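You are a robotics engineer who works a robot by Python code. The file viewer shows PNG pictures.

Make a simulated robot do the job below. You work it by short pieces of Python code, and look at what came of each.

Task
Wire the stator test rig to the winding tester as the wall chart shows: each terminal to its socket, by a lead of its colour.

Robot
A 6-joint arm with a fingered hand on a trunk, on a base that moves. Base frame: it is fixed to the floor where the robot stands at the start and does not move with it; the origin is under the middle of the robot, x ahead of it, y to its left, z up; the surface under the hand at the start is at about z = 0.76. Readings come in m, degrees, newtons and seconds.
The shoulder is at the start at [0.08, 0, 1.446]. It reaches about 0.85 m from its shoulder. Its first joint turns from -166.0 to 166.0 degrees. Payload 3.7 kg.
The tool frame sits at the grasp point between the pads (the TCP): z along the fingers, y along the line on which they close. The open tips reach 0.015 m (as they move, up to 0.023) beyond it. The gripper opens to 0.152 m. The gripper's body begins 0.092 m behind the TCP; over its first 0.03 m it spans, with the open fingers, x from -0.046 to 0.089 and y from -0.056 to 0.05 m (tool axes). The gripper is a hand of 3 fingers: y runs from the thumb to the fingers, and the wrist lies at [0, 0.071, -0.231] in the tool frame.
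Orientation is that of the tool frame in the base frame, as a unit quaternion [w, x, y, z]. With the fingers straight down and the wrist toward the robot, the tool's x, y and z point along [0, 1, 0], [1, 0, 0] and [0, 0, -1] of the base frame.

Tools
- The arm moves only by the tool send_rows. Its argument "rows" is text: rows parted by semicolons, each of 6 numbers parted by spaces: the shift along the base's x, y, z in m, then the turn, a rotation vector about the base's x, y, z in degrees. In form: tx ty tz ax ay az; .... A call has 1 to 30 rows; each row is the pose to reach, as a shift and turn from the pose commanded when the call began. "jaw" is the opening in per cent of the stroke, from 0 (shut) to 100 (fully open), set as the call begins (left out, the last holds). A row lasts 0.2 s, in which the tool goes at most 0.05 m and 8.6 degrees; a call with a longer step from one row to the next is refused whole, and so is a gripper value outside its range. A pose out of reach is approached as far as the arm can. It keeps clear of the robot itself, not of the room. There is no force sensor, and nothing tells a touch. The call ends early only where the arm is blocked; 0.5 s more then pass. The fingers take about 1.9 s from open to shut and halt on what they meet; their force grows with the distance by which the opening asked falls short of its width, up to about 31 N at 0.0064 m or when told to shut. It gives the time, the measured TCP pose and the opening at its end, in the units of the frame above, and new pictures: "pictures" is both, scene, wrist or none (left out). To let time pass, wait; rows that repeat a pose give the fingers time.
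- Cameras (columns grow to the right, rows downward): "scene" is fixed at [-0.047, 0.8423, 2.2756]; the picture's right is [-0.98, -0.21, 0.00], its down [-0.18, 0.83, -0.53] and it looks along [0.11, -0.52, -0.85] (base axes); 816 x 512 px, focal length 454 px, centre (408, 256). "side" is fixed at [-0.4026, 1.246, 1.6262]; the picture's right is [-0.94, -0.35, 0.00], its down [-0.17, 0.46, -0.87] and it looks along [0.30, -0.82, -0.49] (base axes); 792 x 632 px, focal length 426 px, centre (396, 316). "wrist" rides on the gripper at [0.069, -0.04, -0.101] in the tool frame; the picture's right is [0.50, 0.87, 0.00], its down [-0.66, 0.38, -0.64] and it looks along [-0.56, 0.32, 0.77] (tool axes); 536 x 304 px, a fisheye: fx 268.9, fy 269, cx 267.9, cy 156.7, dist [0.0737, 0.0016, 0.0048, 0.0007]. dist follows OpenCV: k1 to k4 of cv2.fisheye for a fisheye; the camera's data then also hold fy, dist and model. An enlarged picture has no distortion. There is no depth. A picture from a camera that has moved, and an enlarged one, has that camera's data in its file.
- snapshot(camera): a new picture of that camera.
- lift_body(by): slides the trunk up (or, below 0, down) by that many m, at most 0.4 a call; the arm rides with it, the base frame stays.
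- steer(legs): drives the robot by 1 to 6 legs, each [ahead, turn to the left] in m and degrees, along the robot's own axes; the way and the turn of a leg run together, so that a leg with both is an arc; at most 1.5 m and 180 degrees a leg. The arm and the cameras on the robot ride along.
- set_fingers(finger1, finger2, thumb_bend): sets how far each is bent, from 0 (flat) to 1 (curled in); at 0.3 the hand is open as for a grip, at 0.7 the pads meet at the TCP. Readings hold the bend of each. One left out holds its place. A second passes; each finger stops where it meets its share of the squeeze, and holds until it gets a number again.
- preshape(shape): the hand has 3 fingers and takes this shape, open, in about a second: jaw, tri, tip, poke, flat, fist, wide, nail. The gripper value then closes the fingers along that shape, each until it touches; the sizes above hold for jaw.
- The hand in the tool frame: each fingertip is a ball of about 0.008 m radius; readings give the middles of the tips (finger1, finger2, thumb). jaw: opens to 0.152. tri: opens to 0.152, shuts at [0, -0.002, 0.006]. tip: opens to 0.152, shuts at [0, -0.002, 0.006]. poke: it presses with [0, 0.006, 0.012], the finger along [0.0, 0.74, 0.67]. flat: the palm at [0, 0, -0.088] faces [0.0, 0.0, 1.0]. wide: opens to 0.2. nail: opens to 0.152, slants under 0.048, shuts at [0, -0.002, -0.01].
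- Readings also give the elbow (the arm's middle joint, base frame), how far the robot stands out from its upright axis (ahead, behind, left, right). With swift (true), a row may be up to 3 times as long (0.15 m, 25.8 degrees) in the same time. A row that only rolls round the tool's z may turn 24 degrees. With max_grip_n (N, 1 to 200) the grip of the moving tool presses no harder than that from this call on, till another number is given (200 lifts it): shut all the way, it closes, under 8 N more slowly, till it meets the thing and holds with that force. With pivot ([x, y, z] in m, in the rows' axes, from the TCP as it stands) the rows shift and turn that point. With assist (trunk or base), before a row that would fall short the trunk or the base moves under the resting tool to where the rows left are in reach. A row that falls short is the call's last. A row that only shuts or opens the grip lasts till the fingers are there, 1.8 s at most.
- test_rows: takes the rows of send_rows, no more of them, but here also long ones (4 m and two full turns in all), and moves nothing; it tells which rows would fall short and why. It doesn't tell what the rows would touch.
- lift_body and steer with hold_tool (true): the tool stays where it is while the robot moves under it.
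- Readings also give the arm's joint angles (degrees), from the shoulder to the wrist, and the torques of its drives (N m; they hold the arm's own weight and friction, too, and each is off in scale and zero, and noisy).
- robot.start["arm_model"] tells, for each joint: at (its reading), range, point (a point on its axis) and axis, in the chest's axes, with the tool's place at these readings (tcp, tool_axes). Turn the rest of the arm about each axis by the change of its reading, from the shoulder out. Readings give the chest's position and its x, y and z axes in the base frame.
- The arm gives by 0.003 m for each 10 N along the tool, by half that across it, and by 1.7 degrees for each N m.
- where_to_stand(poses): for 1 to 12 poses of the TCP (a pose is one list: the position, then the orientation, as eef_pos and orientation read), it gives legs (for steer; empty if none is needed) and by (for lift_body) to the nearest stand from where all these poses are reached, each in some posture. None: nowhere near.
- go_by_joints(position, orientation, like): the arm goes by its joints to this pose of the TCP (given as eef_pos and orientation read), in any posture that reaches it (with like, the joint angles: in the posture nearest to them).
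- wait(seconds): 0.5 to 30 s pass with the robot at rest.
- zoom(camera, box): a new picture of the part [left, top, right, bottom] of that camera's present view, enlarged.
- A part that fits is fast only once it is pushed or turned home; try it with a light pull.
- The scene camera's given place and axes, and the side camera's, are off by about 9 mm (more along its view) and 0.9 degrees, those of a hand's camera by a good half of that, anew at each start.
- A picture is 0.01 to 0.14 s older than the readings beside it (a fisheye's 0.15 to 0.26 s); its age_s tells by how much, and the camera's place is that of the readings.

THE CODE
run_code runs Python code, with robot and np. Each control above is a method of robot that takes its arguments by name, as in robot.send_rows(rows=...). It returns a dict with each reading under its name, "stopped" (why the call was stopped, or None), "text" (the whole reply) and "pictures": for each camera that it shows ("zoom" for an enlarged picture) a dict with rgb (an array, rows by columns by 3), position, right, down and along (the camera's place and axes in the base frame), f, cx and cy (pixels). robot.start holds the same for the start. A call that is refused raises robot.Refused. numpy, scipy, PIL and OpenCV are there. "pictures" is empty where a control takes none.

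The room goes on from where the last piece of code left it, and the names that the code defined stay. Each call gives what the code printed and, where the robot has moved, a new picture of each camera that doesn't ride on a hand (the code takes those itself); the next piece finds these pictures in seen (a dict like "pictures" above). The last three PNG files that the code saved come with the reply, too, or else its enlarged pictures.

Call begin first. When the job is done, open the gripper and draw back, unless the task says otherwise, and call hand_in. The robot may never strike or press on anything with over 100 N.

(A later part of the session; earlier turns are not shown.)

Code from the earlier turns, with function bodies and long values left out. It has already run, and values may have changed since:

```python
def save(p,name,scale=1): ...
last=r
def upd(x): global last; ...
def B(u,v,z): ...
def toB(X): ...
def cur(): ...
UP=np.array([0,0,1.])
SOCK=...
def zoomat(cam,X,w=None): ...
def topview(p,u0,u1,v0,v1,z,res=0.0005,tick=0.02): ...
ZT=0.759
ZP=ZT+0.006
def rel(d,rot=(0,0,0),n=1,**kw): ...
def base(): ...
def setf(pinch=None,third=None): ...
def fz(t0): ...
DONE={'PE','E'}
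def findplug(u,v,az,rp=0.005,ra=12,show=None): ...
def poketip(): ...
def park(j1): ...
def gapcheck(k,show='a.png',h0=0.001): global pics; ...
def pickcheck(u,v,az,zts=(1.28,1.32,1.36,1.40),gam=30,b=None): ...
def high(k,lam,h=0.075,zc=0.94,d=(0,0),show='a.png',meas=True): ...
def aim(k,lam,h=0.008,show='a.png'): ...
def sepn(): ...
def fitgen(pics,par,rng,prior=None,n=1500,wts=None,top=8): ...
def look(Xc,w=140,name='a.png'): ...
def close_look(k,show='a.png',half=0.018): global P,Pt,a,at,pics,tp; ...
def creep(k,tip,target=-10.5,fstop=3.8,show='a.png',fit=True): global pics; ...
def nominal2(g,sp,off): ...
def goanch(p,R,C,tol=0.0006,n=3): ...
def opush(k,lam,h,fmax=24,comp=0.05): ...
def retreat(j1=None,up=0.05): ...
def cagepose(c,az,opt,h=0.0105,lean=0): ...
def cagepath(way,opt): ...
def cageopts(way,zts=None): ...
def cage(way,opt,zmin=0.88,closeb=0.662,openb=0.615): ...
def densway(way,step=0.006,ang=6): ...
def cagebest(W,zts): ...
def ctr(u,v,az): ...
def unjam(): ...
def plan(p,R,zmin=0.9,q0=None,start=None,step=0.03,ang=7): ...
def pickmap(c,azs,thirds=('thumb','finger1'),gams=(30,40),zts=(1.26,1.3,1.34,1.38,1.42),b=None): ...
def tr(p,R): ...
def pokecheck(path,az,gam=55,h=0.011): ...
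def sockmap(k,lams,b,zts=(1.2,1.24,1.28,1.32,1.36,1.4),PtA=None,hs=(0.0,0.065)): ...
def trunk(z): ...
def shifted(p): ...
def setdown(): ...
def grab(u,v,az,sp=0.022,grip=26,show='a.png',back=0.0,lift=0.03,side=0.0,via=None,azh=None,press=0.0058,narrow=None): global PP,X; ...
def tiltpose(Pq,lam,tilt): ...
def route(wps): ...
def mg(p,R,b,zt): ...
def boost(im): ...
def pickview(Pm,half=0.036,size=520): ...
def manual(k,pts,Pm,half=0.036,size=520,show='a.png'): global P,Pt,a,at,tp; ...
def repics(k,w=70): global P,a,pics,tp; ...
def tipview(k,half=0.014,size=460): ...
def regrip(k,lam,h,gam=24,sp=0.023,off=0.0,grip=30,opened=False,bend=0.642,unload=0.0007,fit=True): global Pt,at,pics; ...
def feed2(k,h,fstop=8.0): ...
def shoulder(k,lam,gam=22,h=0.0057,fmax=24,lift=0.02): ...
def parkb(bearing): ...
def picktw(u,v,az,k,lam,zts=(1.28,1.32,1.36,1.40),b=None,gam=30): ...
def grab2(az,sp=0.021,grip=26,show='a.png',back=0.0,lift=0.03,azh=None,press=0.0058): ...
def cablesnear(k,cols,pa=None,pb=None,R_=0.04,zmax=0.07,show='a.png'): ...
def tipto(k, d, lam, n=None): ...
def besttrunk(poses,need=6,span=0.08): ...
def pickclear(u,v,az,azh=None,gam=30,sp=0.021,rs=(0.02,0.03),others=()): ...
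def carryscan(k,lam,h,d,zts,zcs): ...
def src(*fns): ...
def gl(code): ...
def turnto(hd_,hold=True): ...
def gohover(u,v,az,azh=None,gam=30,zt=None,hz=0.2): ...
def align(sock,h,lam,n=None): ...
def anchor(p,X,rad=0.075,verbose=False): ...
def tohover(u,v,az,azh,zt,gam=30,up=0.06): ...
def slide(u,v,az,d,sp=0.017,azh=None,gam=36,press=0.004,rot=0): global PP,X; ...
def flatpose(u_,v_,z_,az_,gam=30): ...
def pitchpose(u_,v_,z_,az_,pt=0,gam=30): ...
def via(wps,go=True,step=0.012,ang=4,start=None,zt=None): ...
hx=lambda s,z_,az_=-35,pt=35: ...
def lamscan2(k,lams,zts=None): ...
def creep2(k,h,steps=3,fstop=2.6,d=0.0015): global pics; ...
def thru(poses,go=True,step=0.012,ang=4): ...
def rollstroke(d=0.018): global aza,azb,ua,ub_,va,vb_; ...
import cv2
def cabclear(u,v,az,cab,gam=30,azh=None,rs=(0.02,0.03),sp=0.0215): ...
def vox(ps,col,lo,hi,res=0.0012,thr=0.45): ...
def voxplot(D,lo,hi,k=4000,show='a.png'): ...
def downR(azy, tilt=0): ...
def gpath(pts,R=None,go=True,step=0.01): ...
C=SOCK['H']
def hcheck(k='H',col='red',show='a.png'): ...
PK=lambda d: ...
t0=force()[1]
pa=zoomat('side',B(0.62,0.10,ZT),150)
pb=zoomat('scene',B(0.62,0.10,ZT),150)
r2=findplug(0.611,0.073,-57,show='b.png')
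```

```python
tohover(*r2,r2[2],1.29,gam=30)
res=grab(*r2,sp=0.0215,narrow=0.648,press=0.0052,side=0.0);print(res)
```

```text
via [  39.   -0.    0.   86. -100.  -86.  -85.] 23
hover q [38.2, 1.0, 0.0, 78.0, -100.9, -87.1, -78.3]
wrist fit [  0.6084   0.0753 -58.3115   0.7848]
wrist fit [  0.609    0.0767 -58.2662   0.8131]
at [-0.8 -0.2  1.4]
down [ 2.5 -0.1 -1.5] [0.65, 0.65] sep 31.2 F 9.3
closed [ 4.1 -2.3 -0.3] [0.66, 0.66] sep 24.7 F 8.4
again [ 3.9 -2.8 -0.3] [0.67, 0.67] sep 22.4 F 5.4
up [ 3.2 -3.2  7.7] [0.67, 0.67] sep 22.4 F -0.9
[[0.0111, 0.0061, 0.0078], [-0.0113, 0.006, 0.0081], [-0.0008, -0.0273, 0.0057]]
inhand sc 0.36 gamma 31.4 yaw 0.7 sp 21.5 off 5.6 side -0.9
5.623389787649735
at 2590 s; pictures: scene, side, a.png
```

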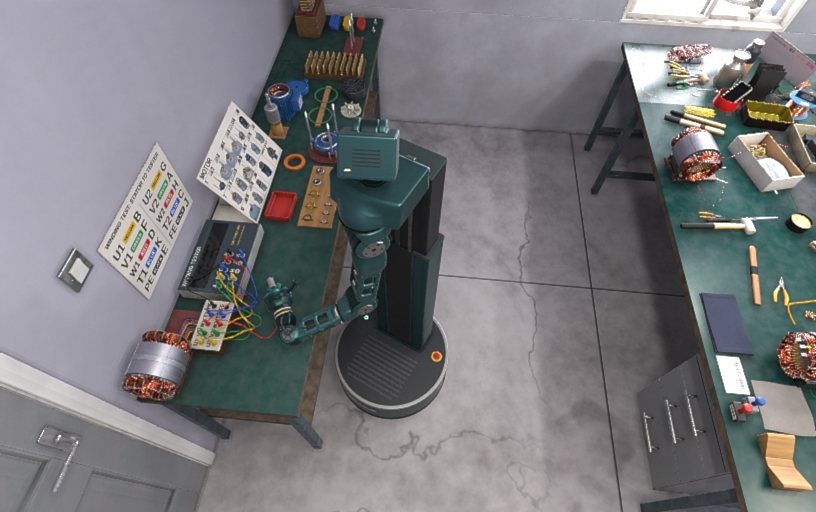

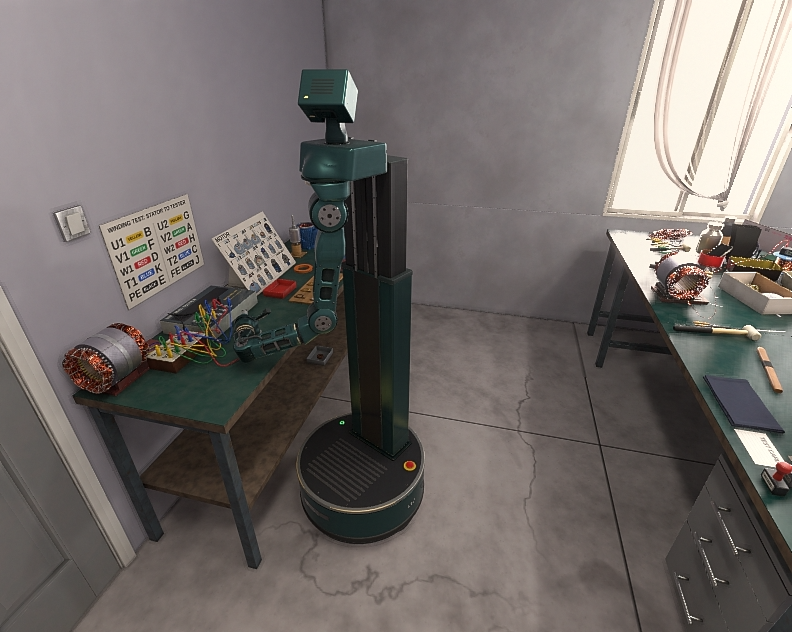

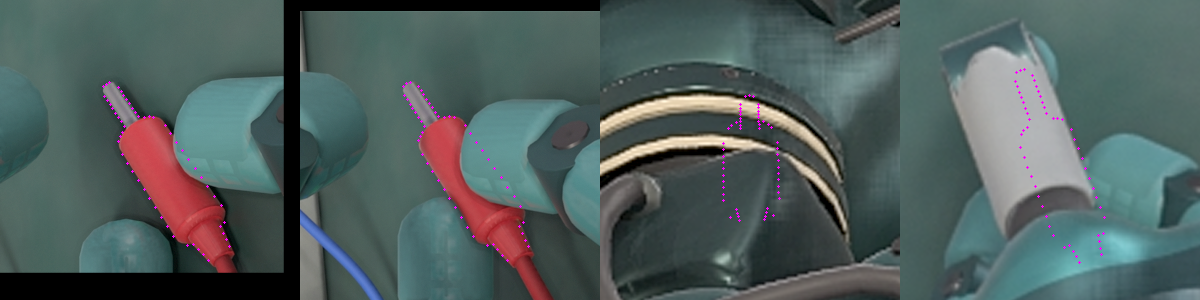

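```python
setf(None,0.64)
upd(robot.lift_body(by=0.10));upd(robot.wait(seconds=0.5));print(sepn(),last['bend'],toB(cur()[0]))
high('H',236,h=0.05,zc=0.925)
```

```text
22.40223203165256 [0.67, 0.67, 0.64] [0.5976 0.0947 0.9042]
carry twist 42 {'ok': np.True_, 'margin': np.float64(8.9), 'clear': (0.1397986239154291, 'tester', 0), 'jump': 4, 'q': array([ 84.3,  41. ,   0. ,  54.2,  -8.6, -96.9, -75.6])}
path clear (44.3, 'K')
[0.67, 0.67, 0.64] [84.4, 40.7, 0.0, 55.2, -8.6, -97.5, -75.7]
H tip [-0.5 -1.2 52. ] tilt [ 0.4 -0.8] sc 0.43 moved 0.5mm 0.9deg [3, 5, 5] [0.67, 0.67, 0.64]
gamma 31.7 yaw -0.2 sp 21.9 off 6.0 side -0.2
at 2602 s; pictures: scene, side, a.png
```

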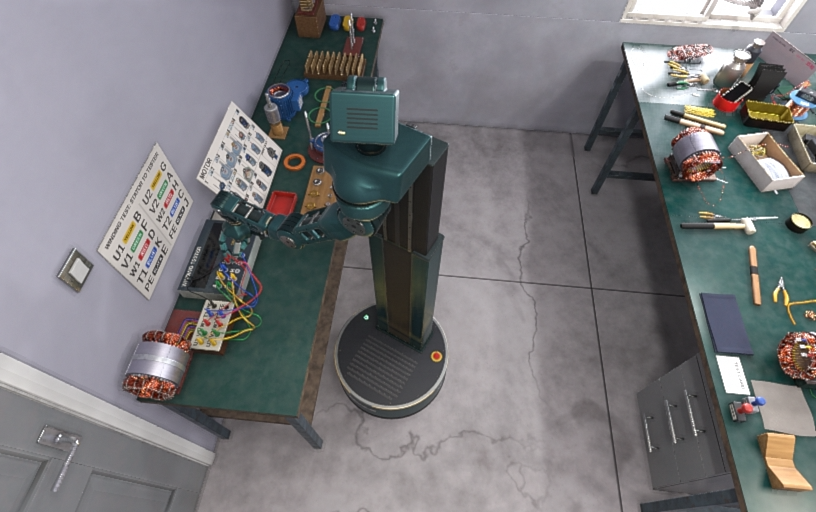

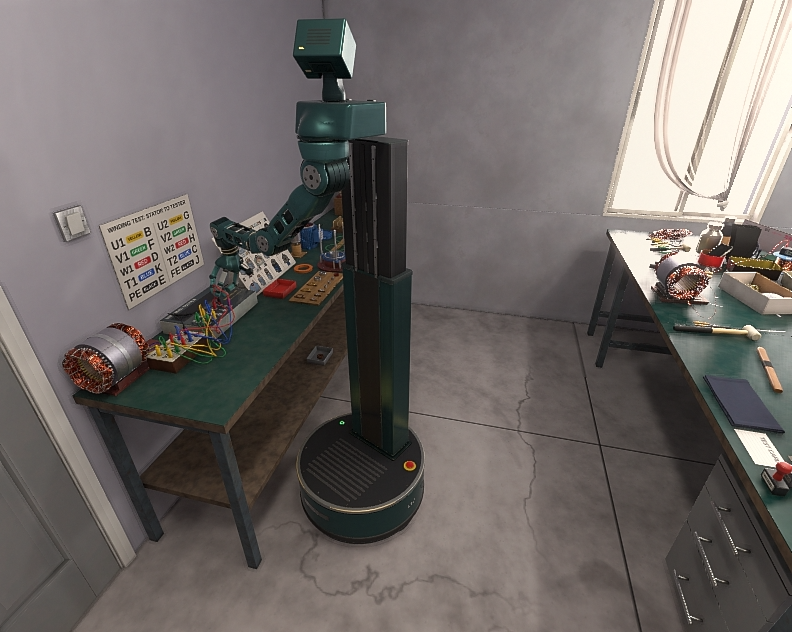

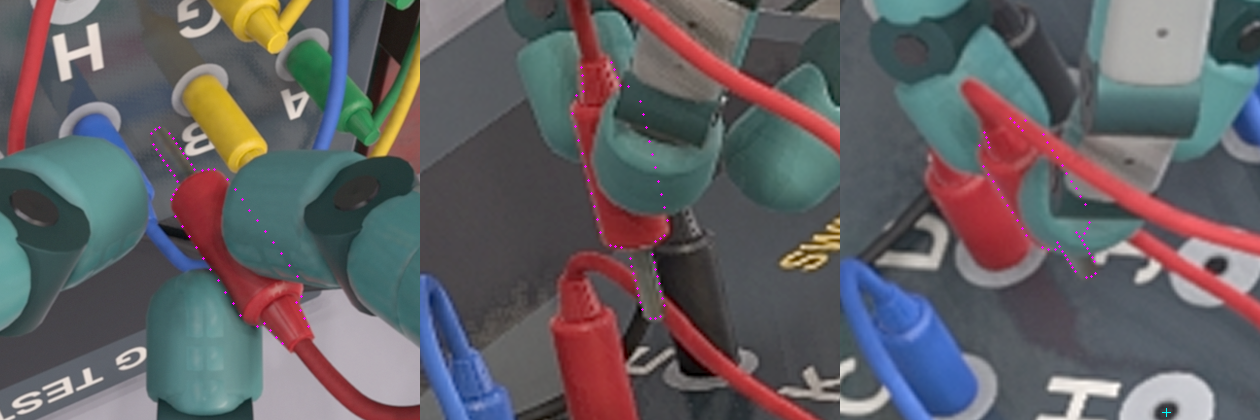

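```python
tipto('H',(0.5,0.5,22),236)
tip=aim('H',236,h=0.006);print(sepn())
```

```text
tipto (0.5, 0.5, 22) (29.0, 'G')
H tip [-1.  -0.1  6.8] tilt [-0.1  0.4] sc 0.40 moved 0.8mm 0.7deg [2, 3, 2] [0.67, 0.67, 0.64]
H tip [-0.3  1.   6.1] tilt [-0.4 -0.2] sc 0.40 moved 2.4mm 0.6deg [1, 3, 2] [0.67, 0.67, 0.64]
H tip [-0.1 -0.6  5.7] tilt [-0.8  0.8] sc 0.37 moved 0.9mm 1.3deg [2, 3, 2] [0.67, 0.67, 0.64]
22.75038461213348
at 2607 s; pictures: scene, side, a.png
```

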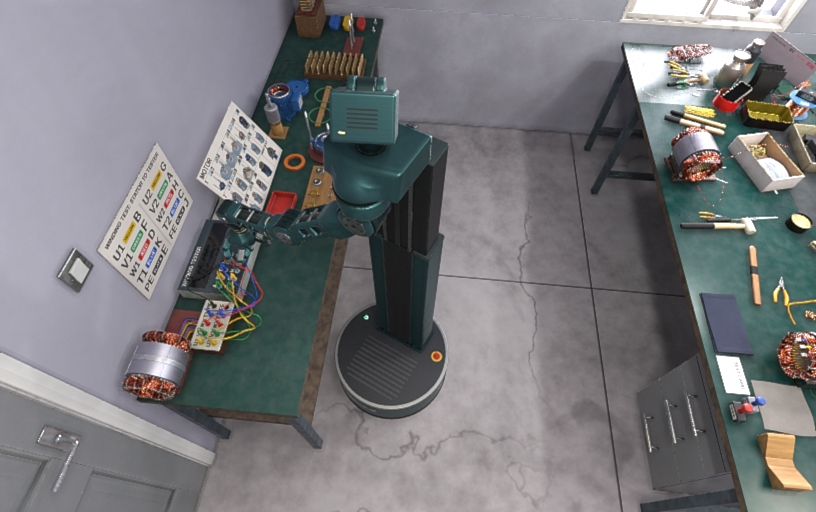

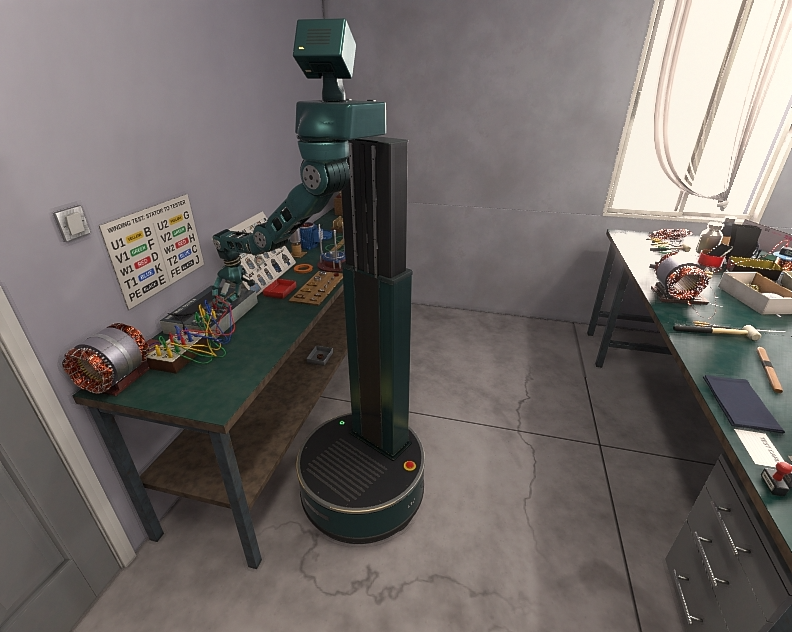

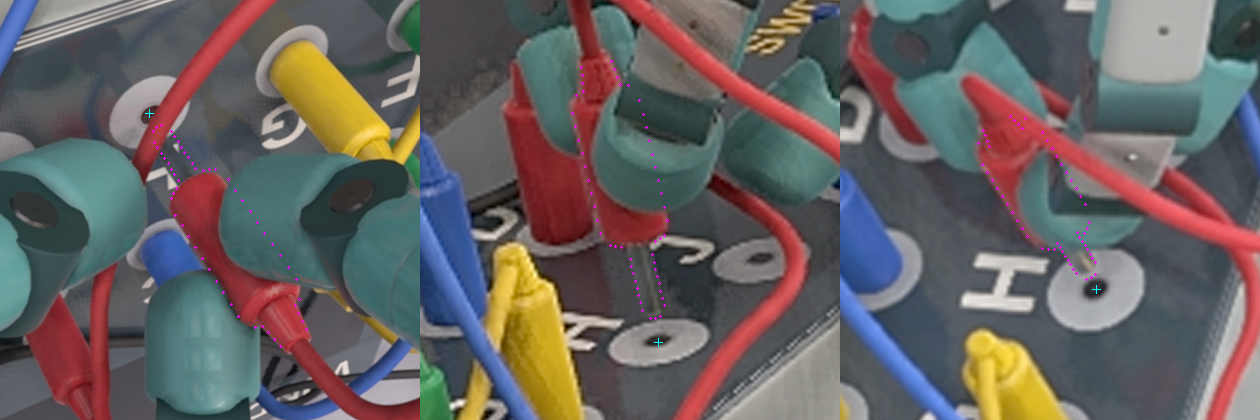

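```python
rel(-B(tip[0],tip[1],tip[2]-3.2)*0.001,n=1)
tip=close_look('H');print(sepn())
```

```text
H close tip [ 0.5 -0.3  4. ] tilt [-0.5 -0.1] sc 0.37
22.75038461213348
at 2608 s; pictures: scene, side, a.png
```

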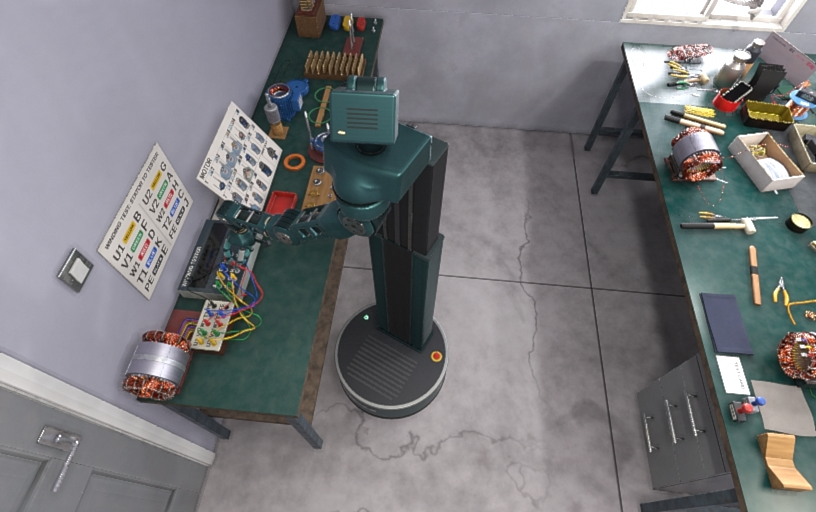

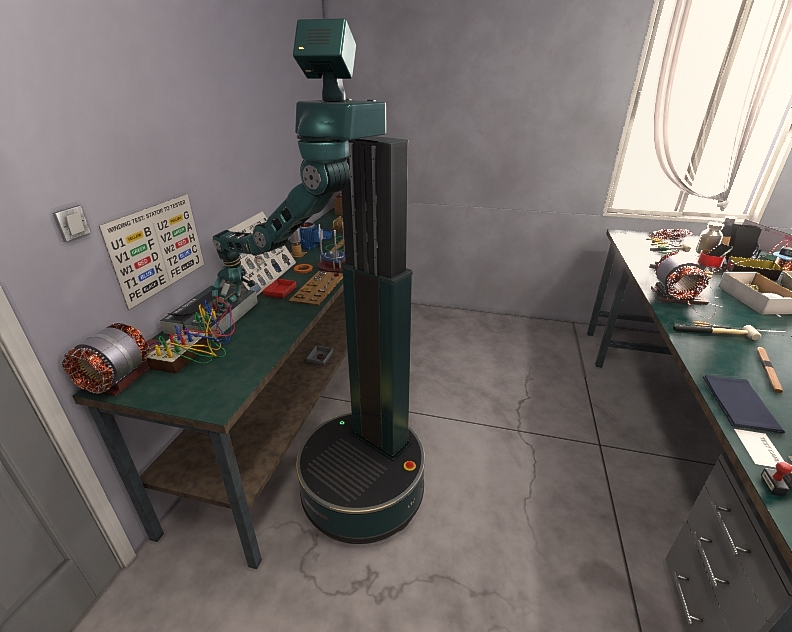

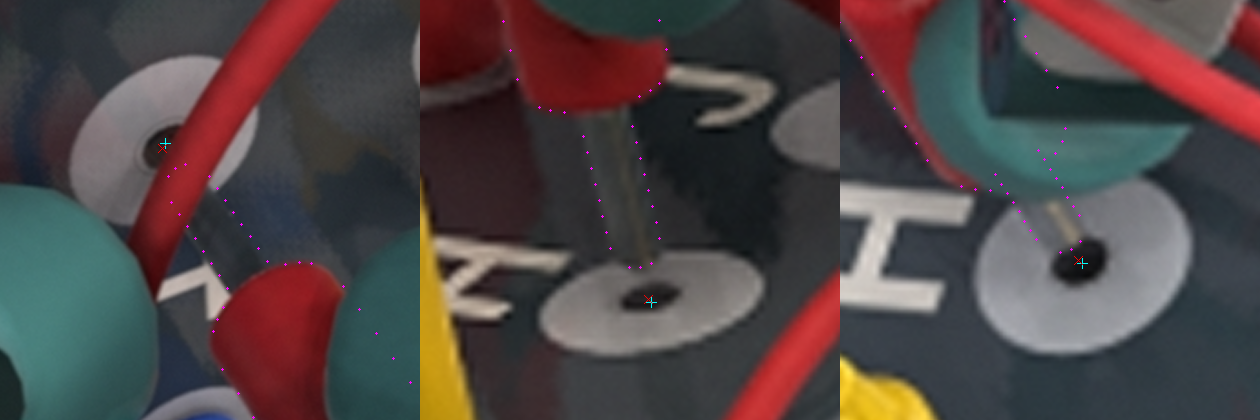

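```python
h=creep('H',np.array([0.2,-0.1,tip[2]]),target=-6.5,fstop=3.0);print(h,sepn())
```

```text
creep ['0.3/-0.4N/22.8', '-2.4/-0.6N/22.8', '-3.3/0.6N/22.8', '-5.5/3.1N/22.8']
gap 13.1 [0.4 1.6] 0.31
0.013071843724464106 22.75038461213348
at 2613 s; pictures: scene, side, a.png
```

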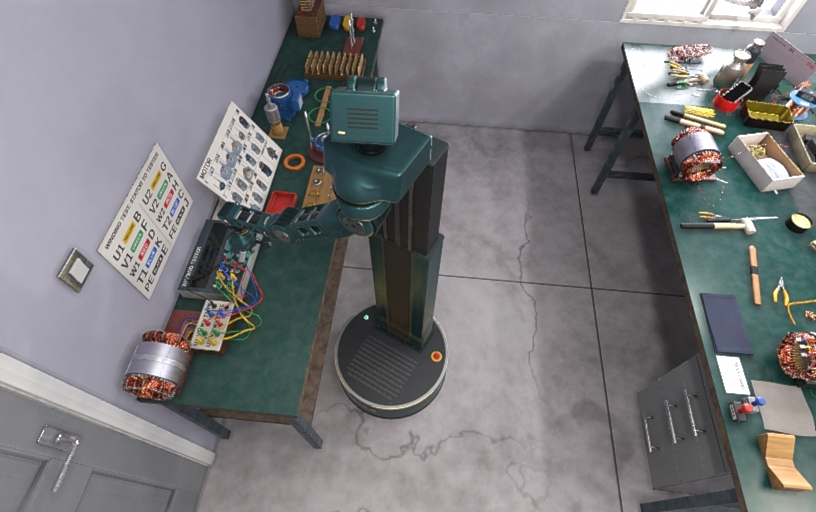

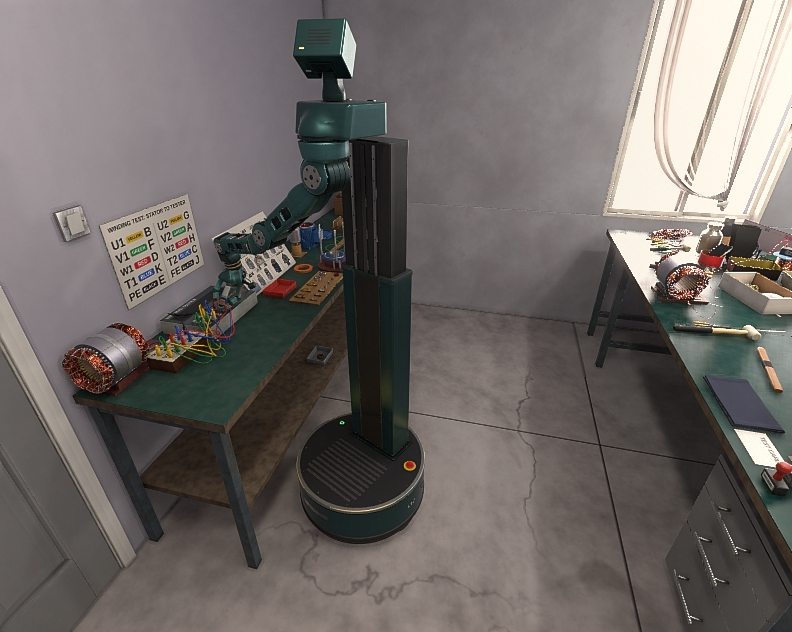

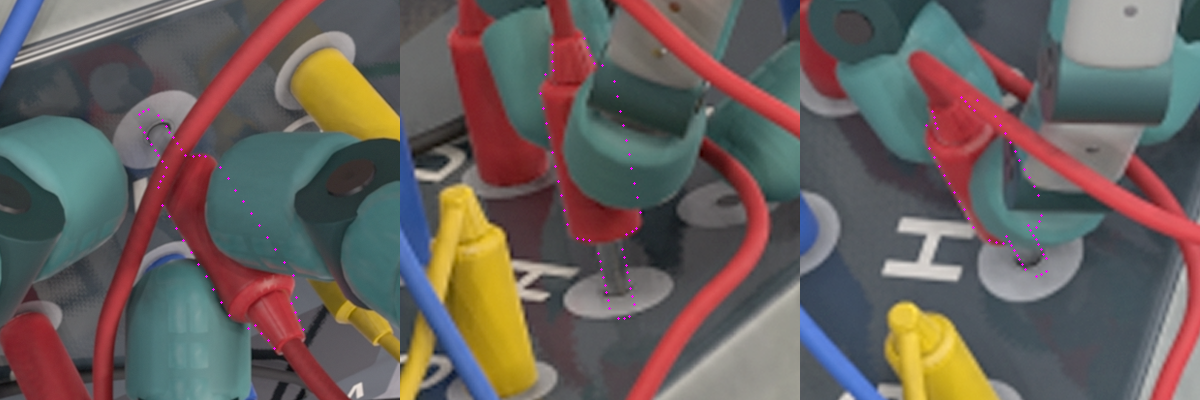

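```python
h=creep2('H',h,steps=2,fstop=2.6);print(h,sepn())
```

```text
['12.6/1.1N/22.8', '10.6/0.2N/22.8']
gap 9.6 [0.9 2.6] 0.31
0.009588955818840129 22.75038461213348
at 2616 s; pictures: scene, side, a.png
```

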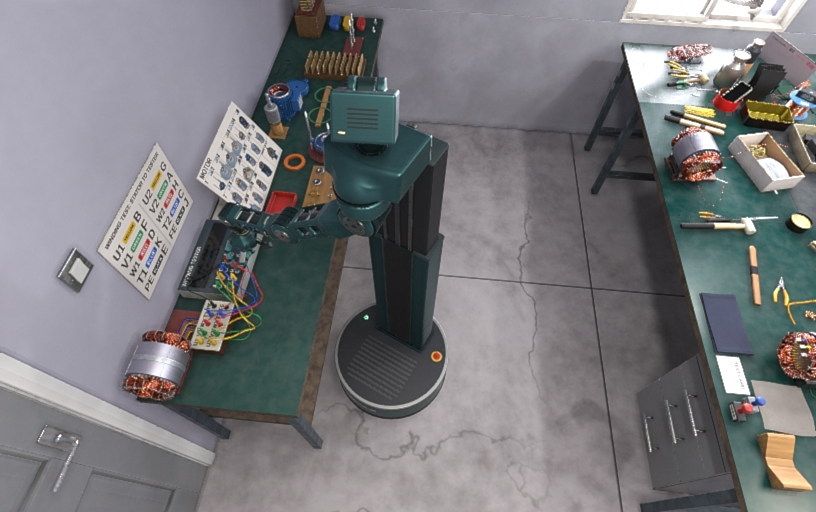

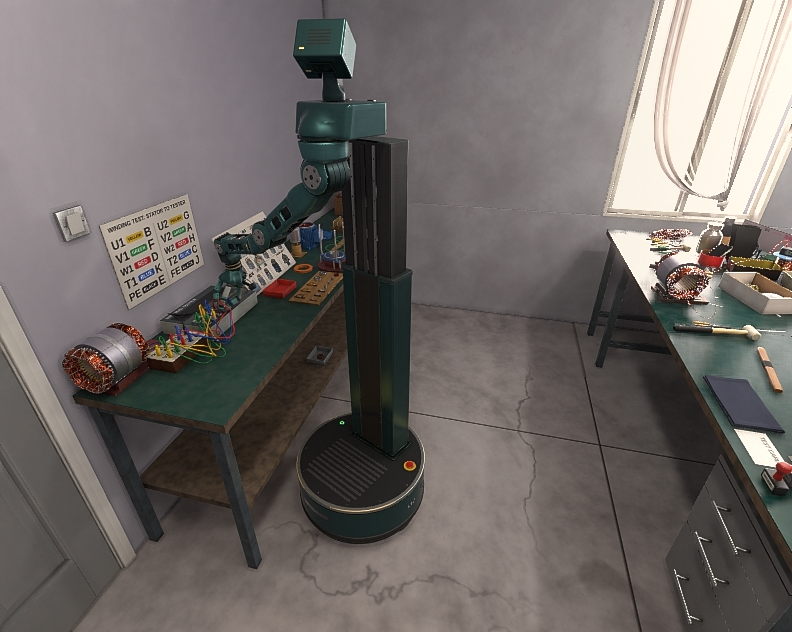

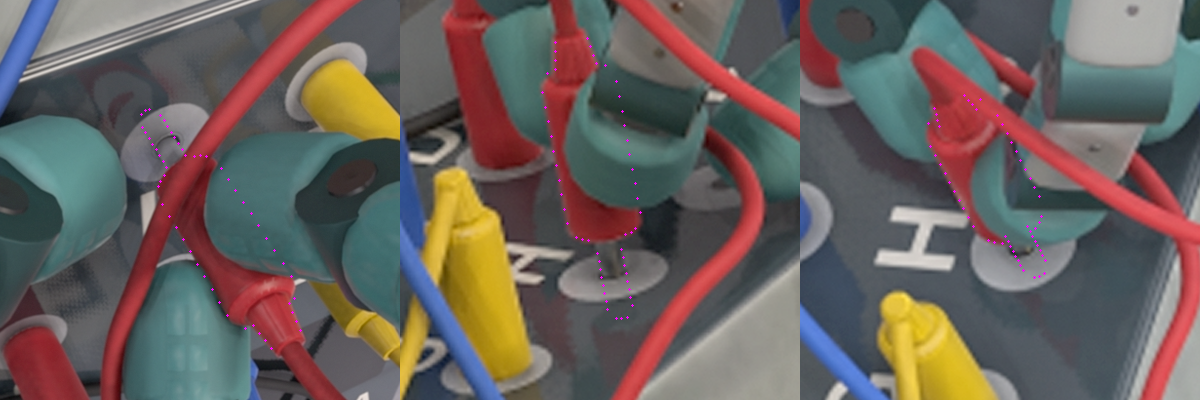

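```python
h=regrip('H',236,h,gam=26,sp=0.022,fit=False); print(h, sepn())
if 20.5<sepn()<24.5:
    h=feed2('H',h); print(h); h=gapcheck('H',h0=h); print(h,sepn())
```

```text
trunk 1.343 [84.7, 41.3, 0.0, 51.2, -8.1, -94.4, -75.6]
clear (8.6, 'G') (2.0, 'tester') 18.7
goanch [ 0.6 -0.1  0.7] 1
[0.66, 0.67, 0.64] sep 24.3
0.009588955818840129 24.31398774368368
feed ['-1.4/0.7N/24.3', '-3.1/3.5N/24.3', '-4.2/6.2N/24.3', '-4.8/10.0N/24.3']
0.004747427045250564
H gap 6.5 [-1.3  1.2] 0.24
0.0064732903245463885 24.31398774368368
at 2629 s; pictures: scene, side, b.png, a.png
```

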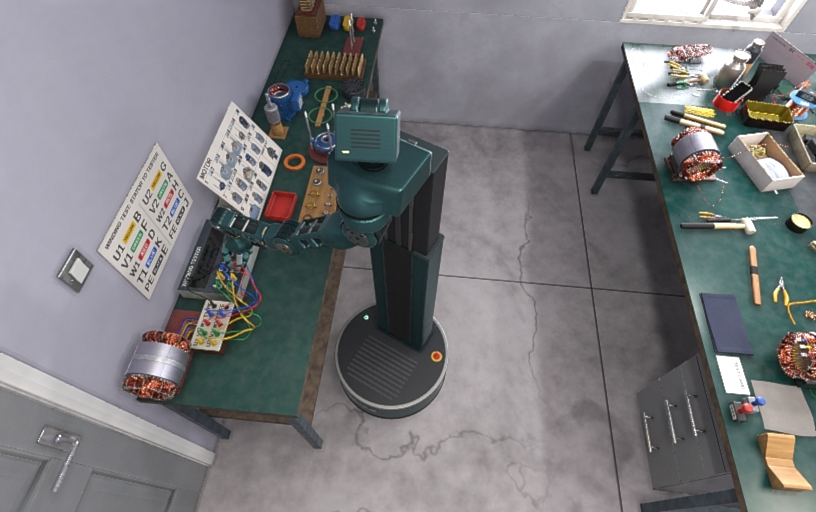

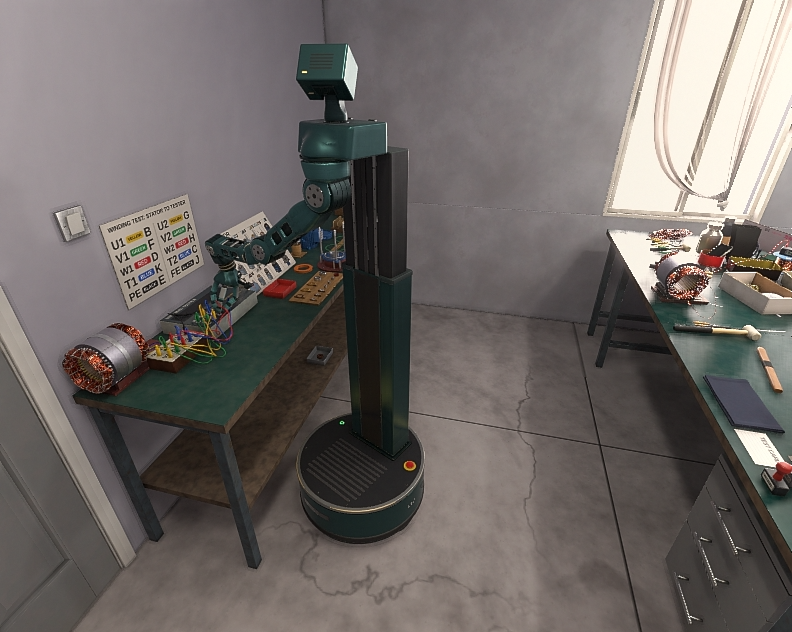

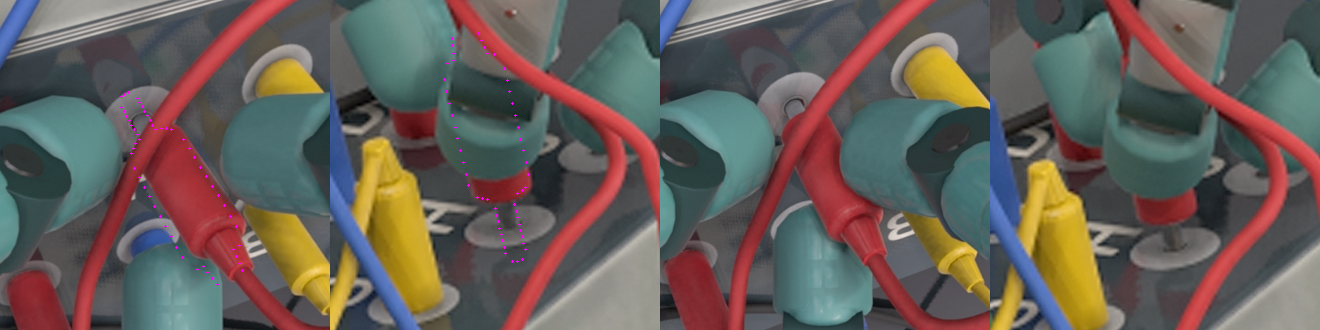

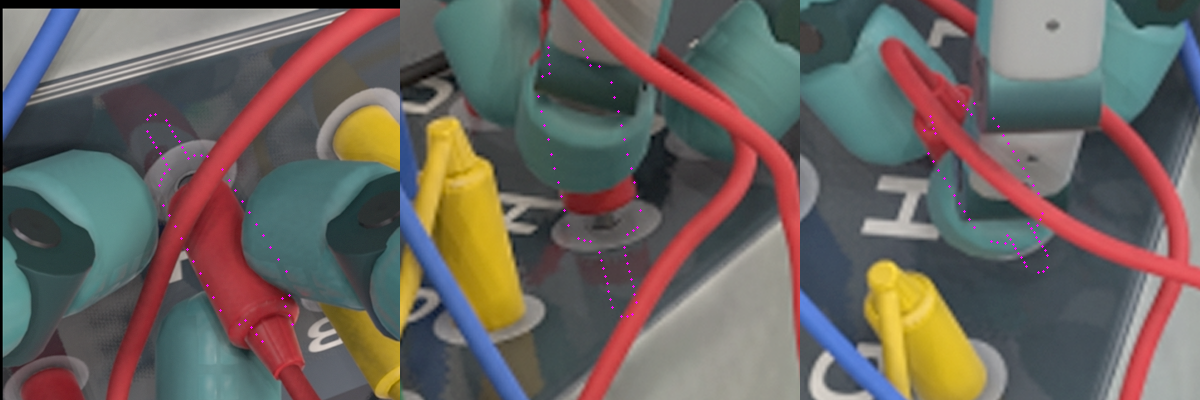

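```python
g=shoulder('H',236,h=0.0058,lift=0.012); print(g)
```

```text
clear (10.5, 'G') (12.1, 'G') 16.9
goanch [-0.2  0.4 -0.7] 3
[0.7, 0.7, 0.64] sep 14.3
3:8N/-1.0/0.5/14.4 6:9N/-2.5/-0.2/13.7 9:11N/-4.7/0.5/13.7 12:16N/-6.0/0.7/14.9 15:25N/-5.2/0.8/13.1 18:31N/-5.0/0.8/13.1 21:36N/-5.4/-0.3/13.1
drop 3.6, unloaded F 7.6 z -3.8 [[0.0073, 0.0038, 0.0071], [-0.0065, 0.0039, 0.0057], [-0.0005, -0.0202, 0.0062]]
H gap -0.0 [ 0.1 -0.5] 0.28
-2.7922271696990963e-05
at 2648 s; pictures: scene, side, b.png, a.png
```

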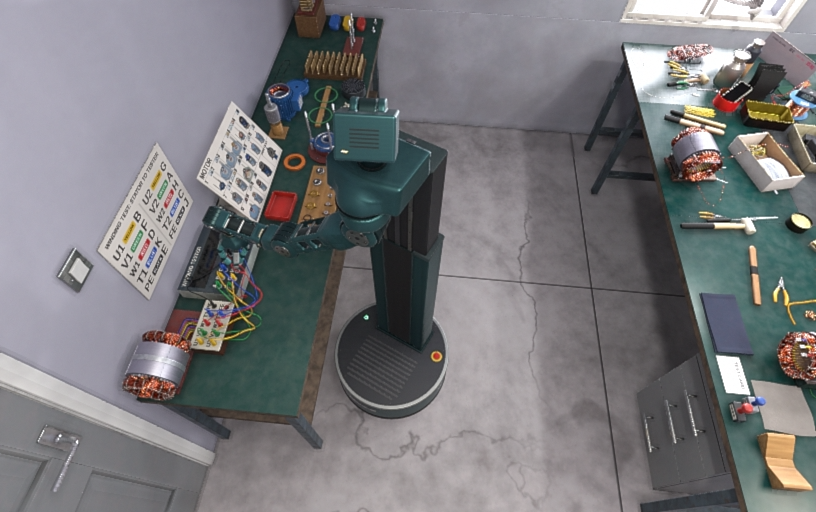

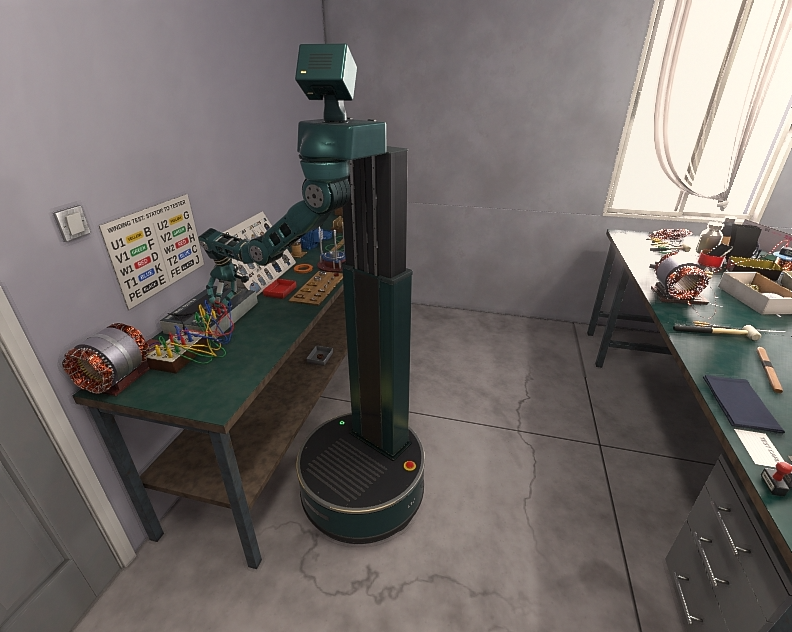

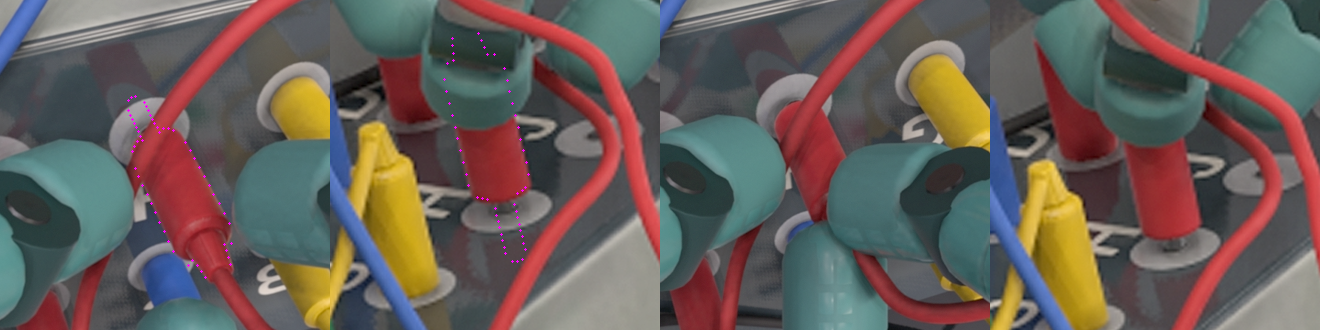

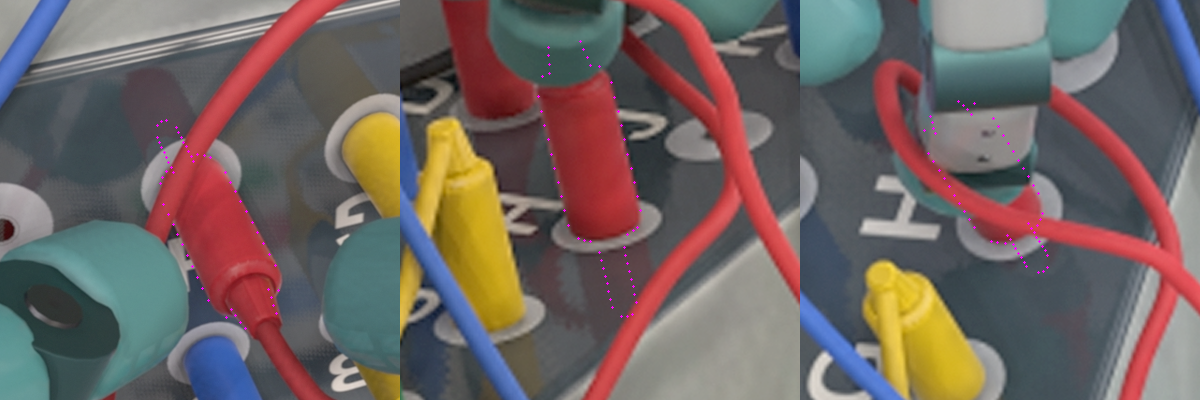

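```python
DONE.add('H')
upd(robot.lift_body(by=0.04));upd(robot.wait(seconds=0.5))
look(SOCK['H']+UP*0.04,110,'a.png')
```

```text
at 2650 s; pictures: scene, side, a.png
```

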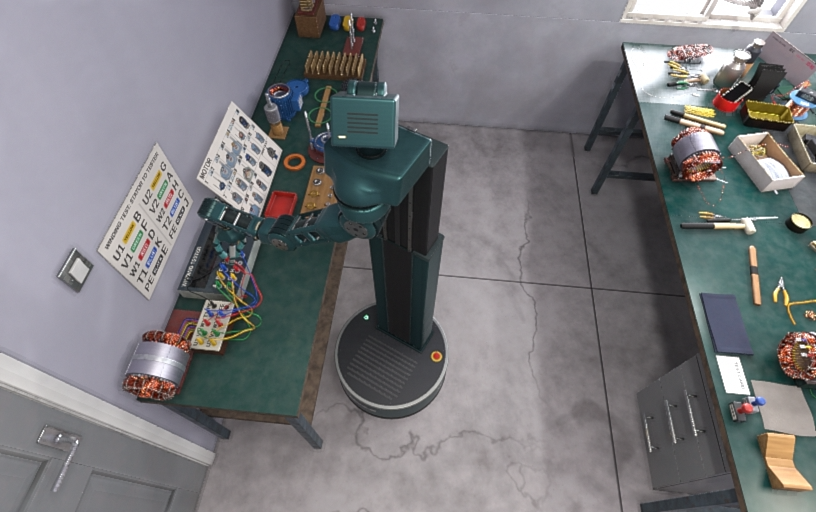

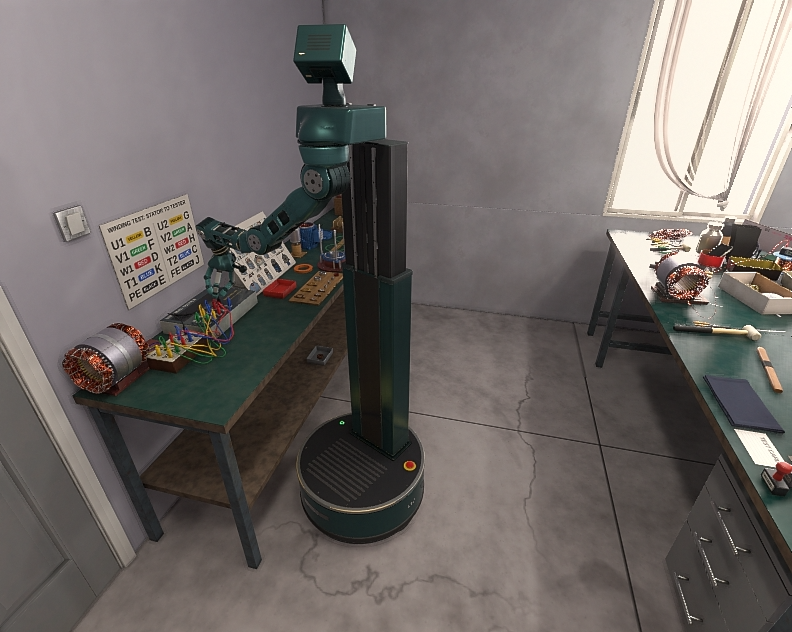

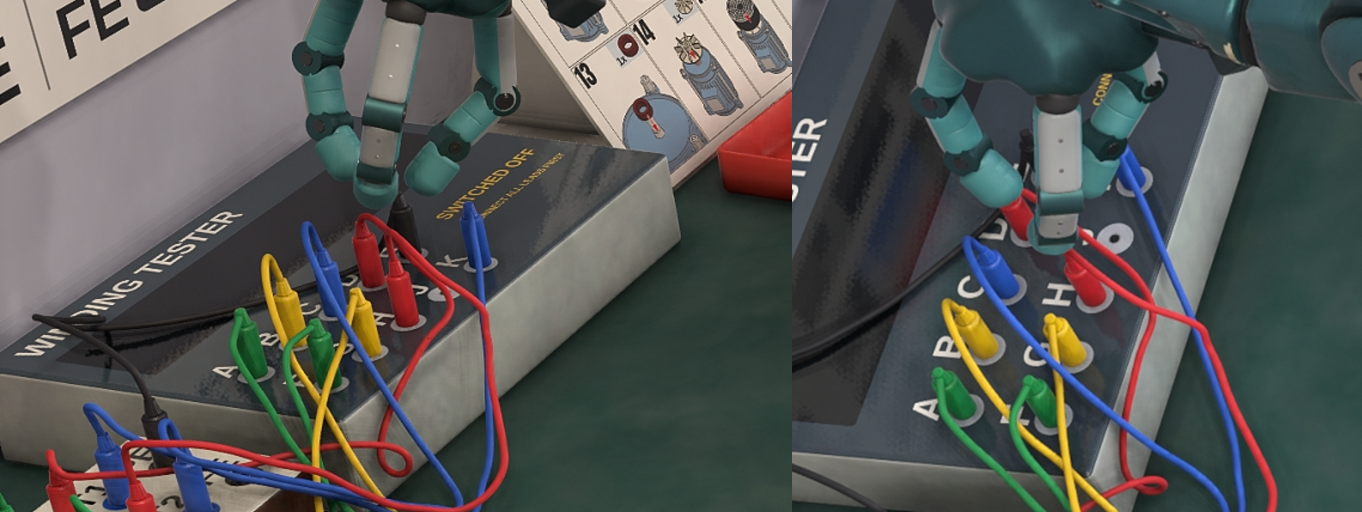

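```python
upd(robot.lift_body(by=0.05));upd(robot.wait(seconds=0.5));parkb(40)
Xf=B(0.86,-1.1,0.78)
pa=zoomat('scene',Xf,110);pb=zoomat('side',Xf,110)
save(np.hstack([cv2.resize(p['rgb'],(700,700)) if p['rgb'].shape[0]==p['rgb'].shape[1] else p['rgb'][:512] for p in (pa,pb)]),'a.png')
print(pa['rgb'].shape,pb['rgb'].shape)
pc=zoomat('scene',B(0.72,-0.9,0.76),200)
save(topview(pc,0.38,1.0,-1.7,-0.2,ZT,0.0012,0.1),'b.png')
```

```text
(512, 816, 3) (632, 792, 3)
at 2656 s; pictures: scene, side, a.png, b.png
```

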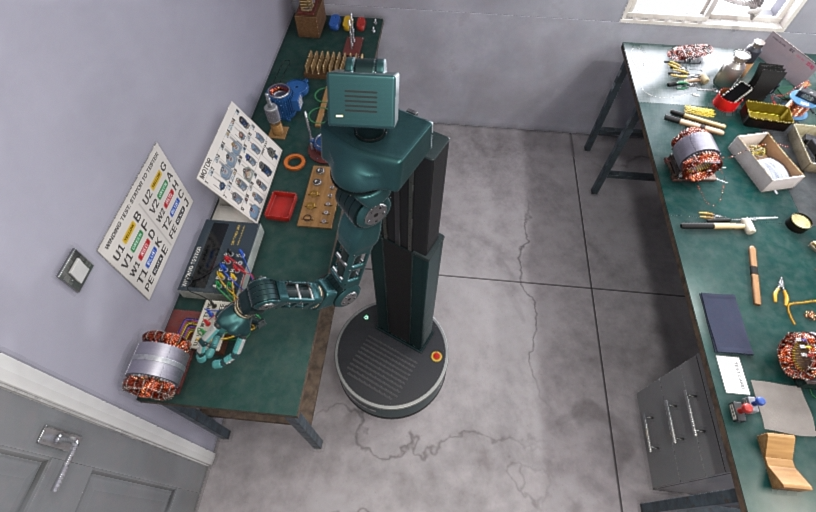

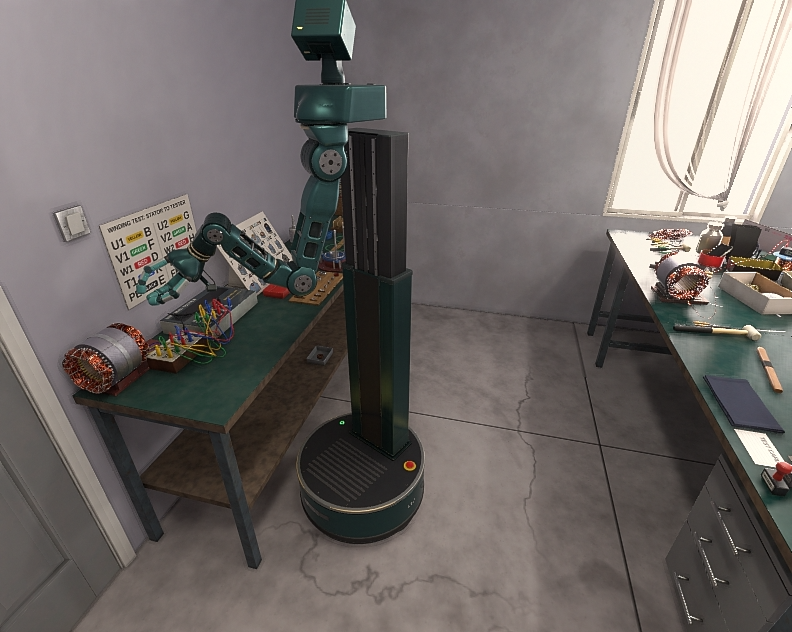

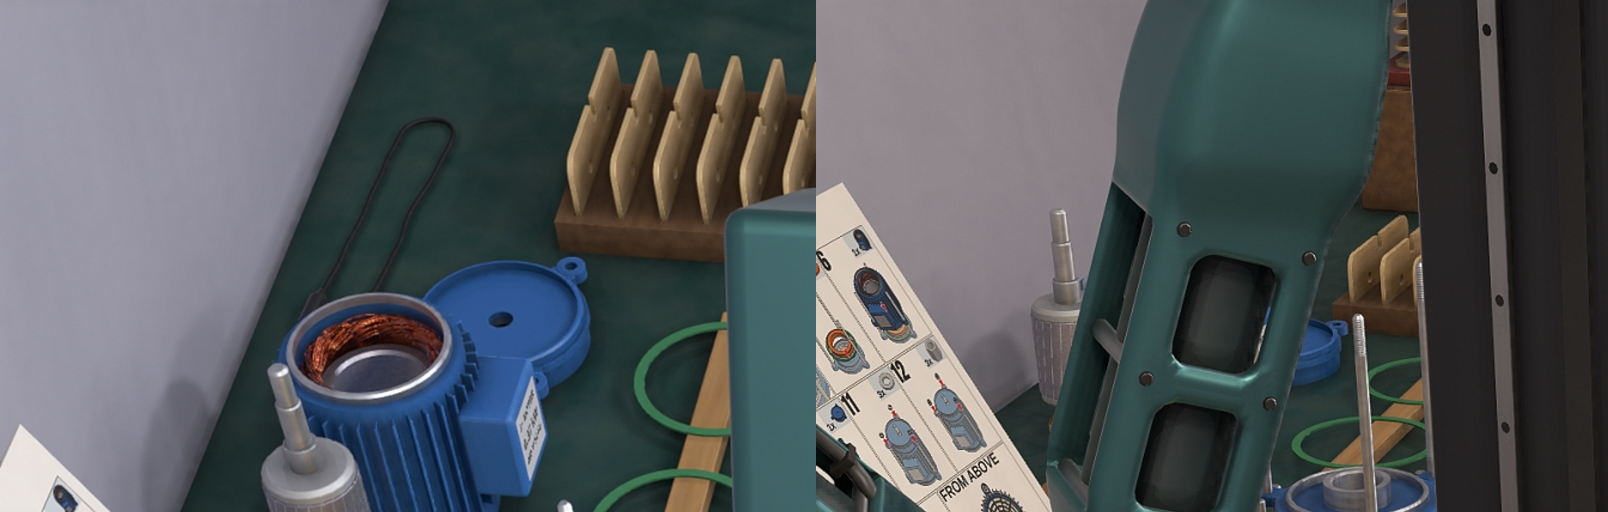

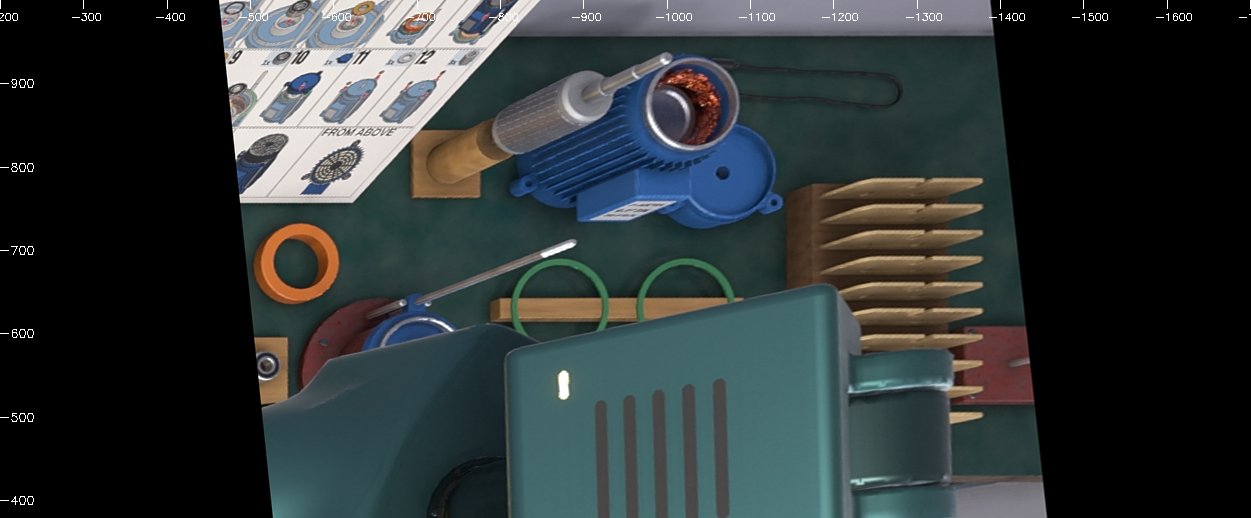

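```python
park(0);turnto(87.5,hold=False)
x=upd(robot.steer(legs=[[-0.55,0]]));print(x.get('stopped'),np.round(base(),4),last['stands out'])
```

```text
base [ 0.1803  0.0882 87.4   ] None [0.0, 11.5, 0.0, 128.1, -19.7, -99.2, -60.2]
None [ 0.153  -0.4623 87.4   ] [0.593, 0.268, 0.304, 0.304]
at 2663 s; pictures: scene, side
```

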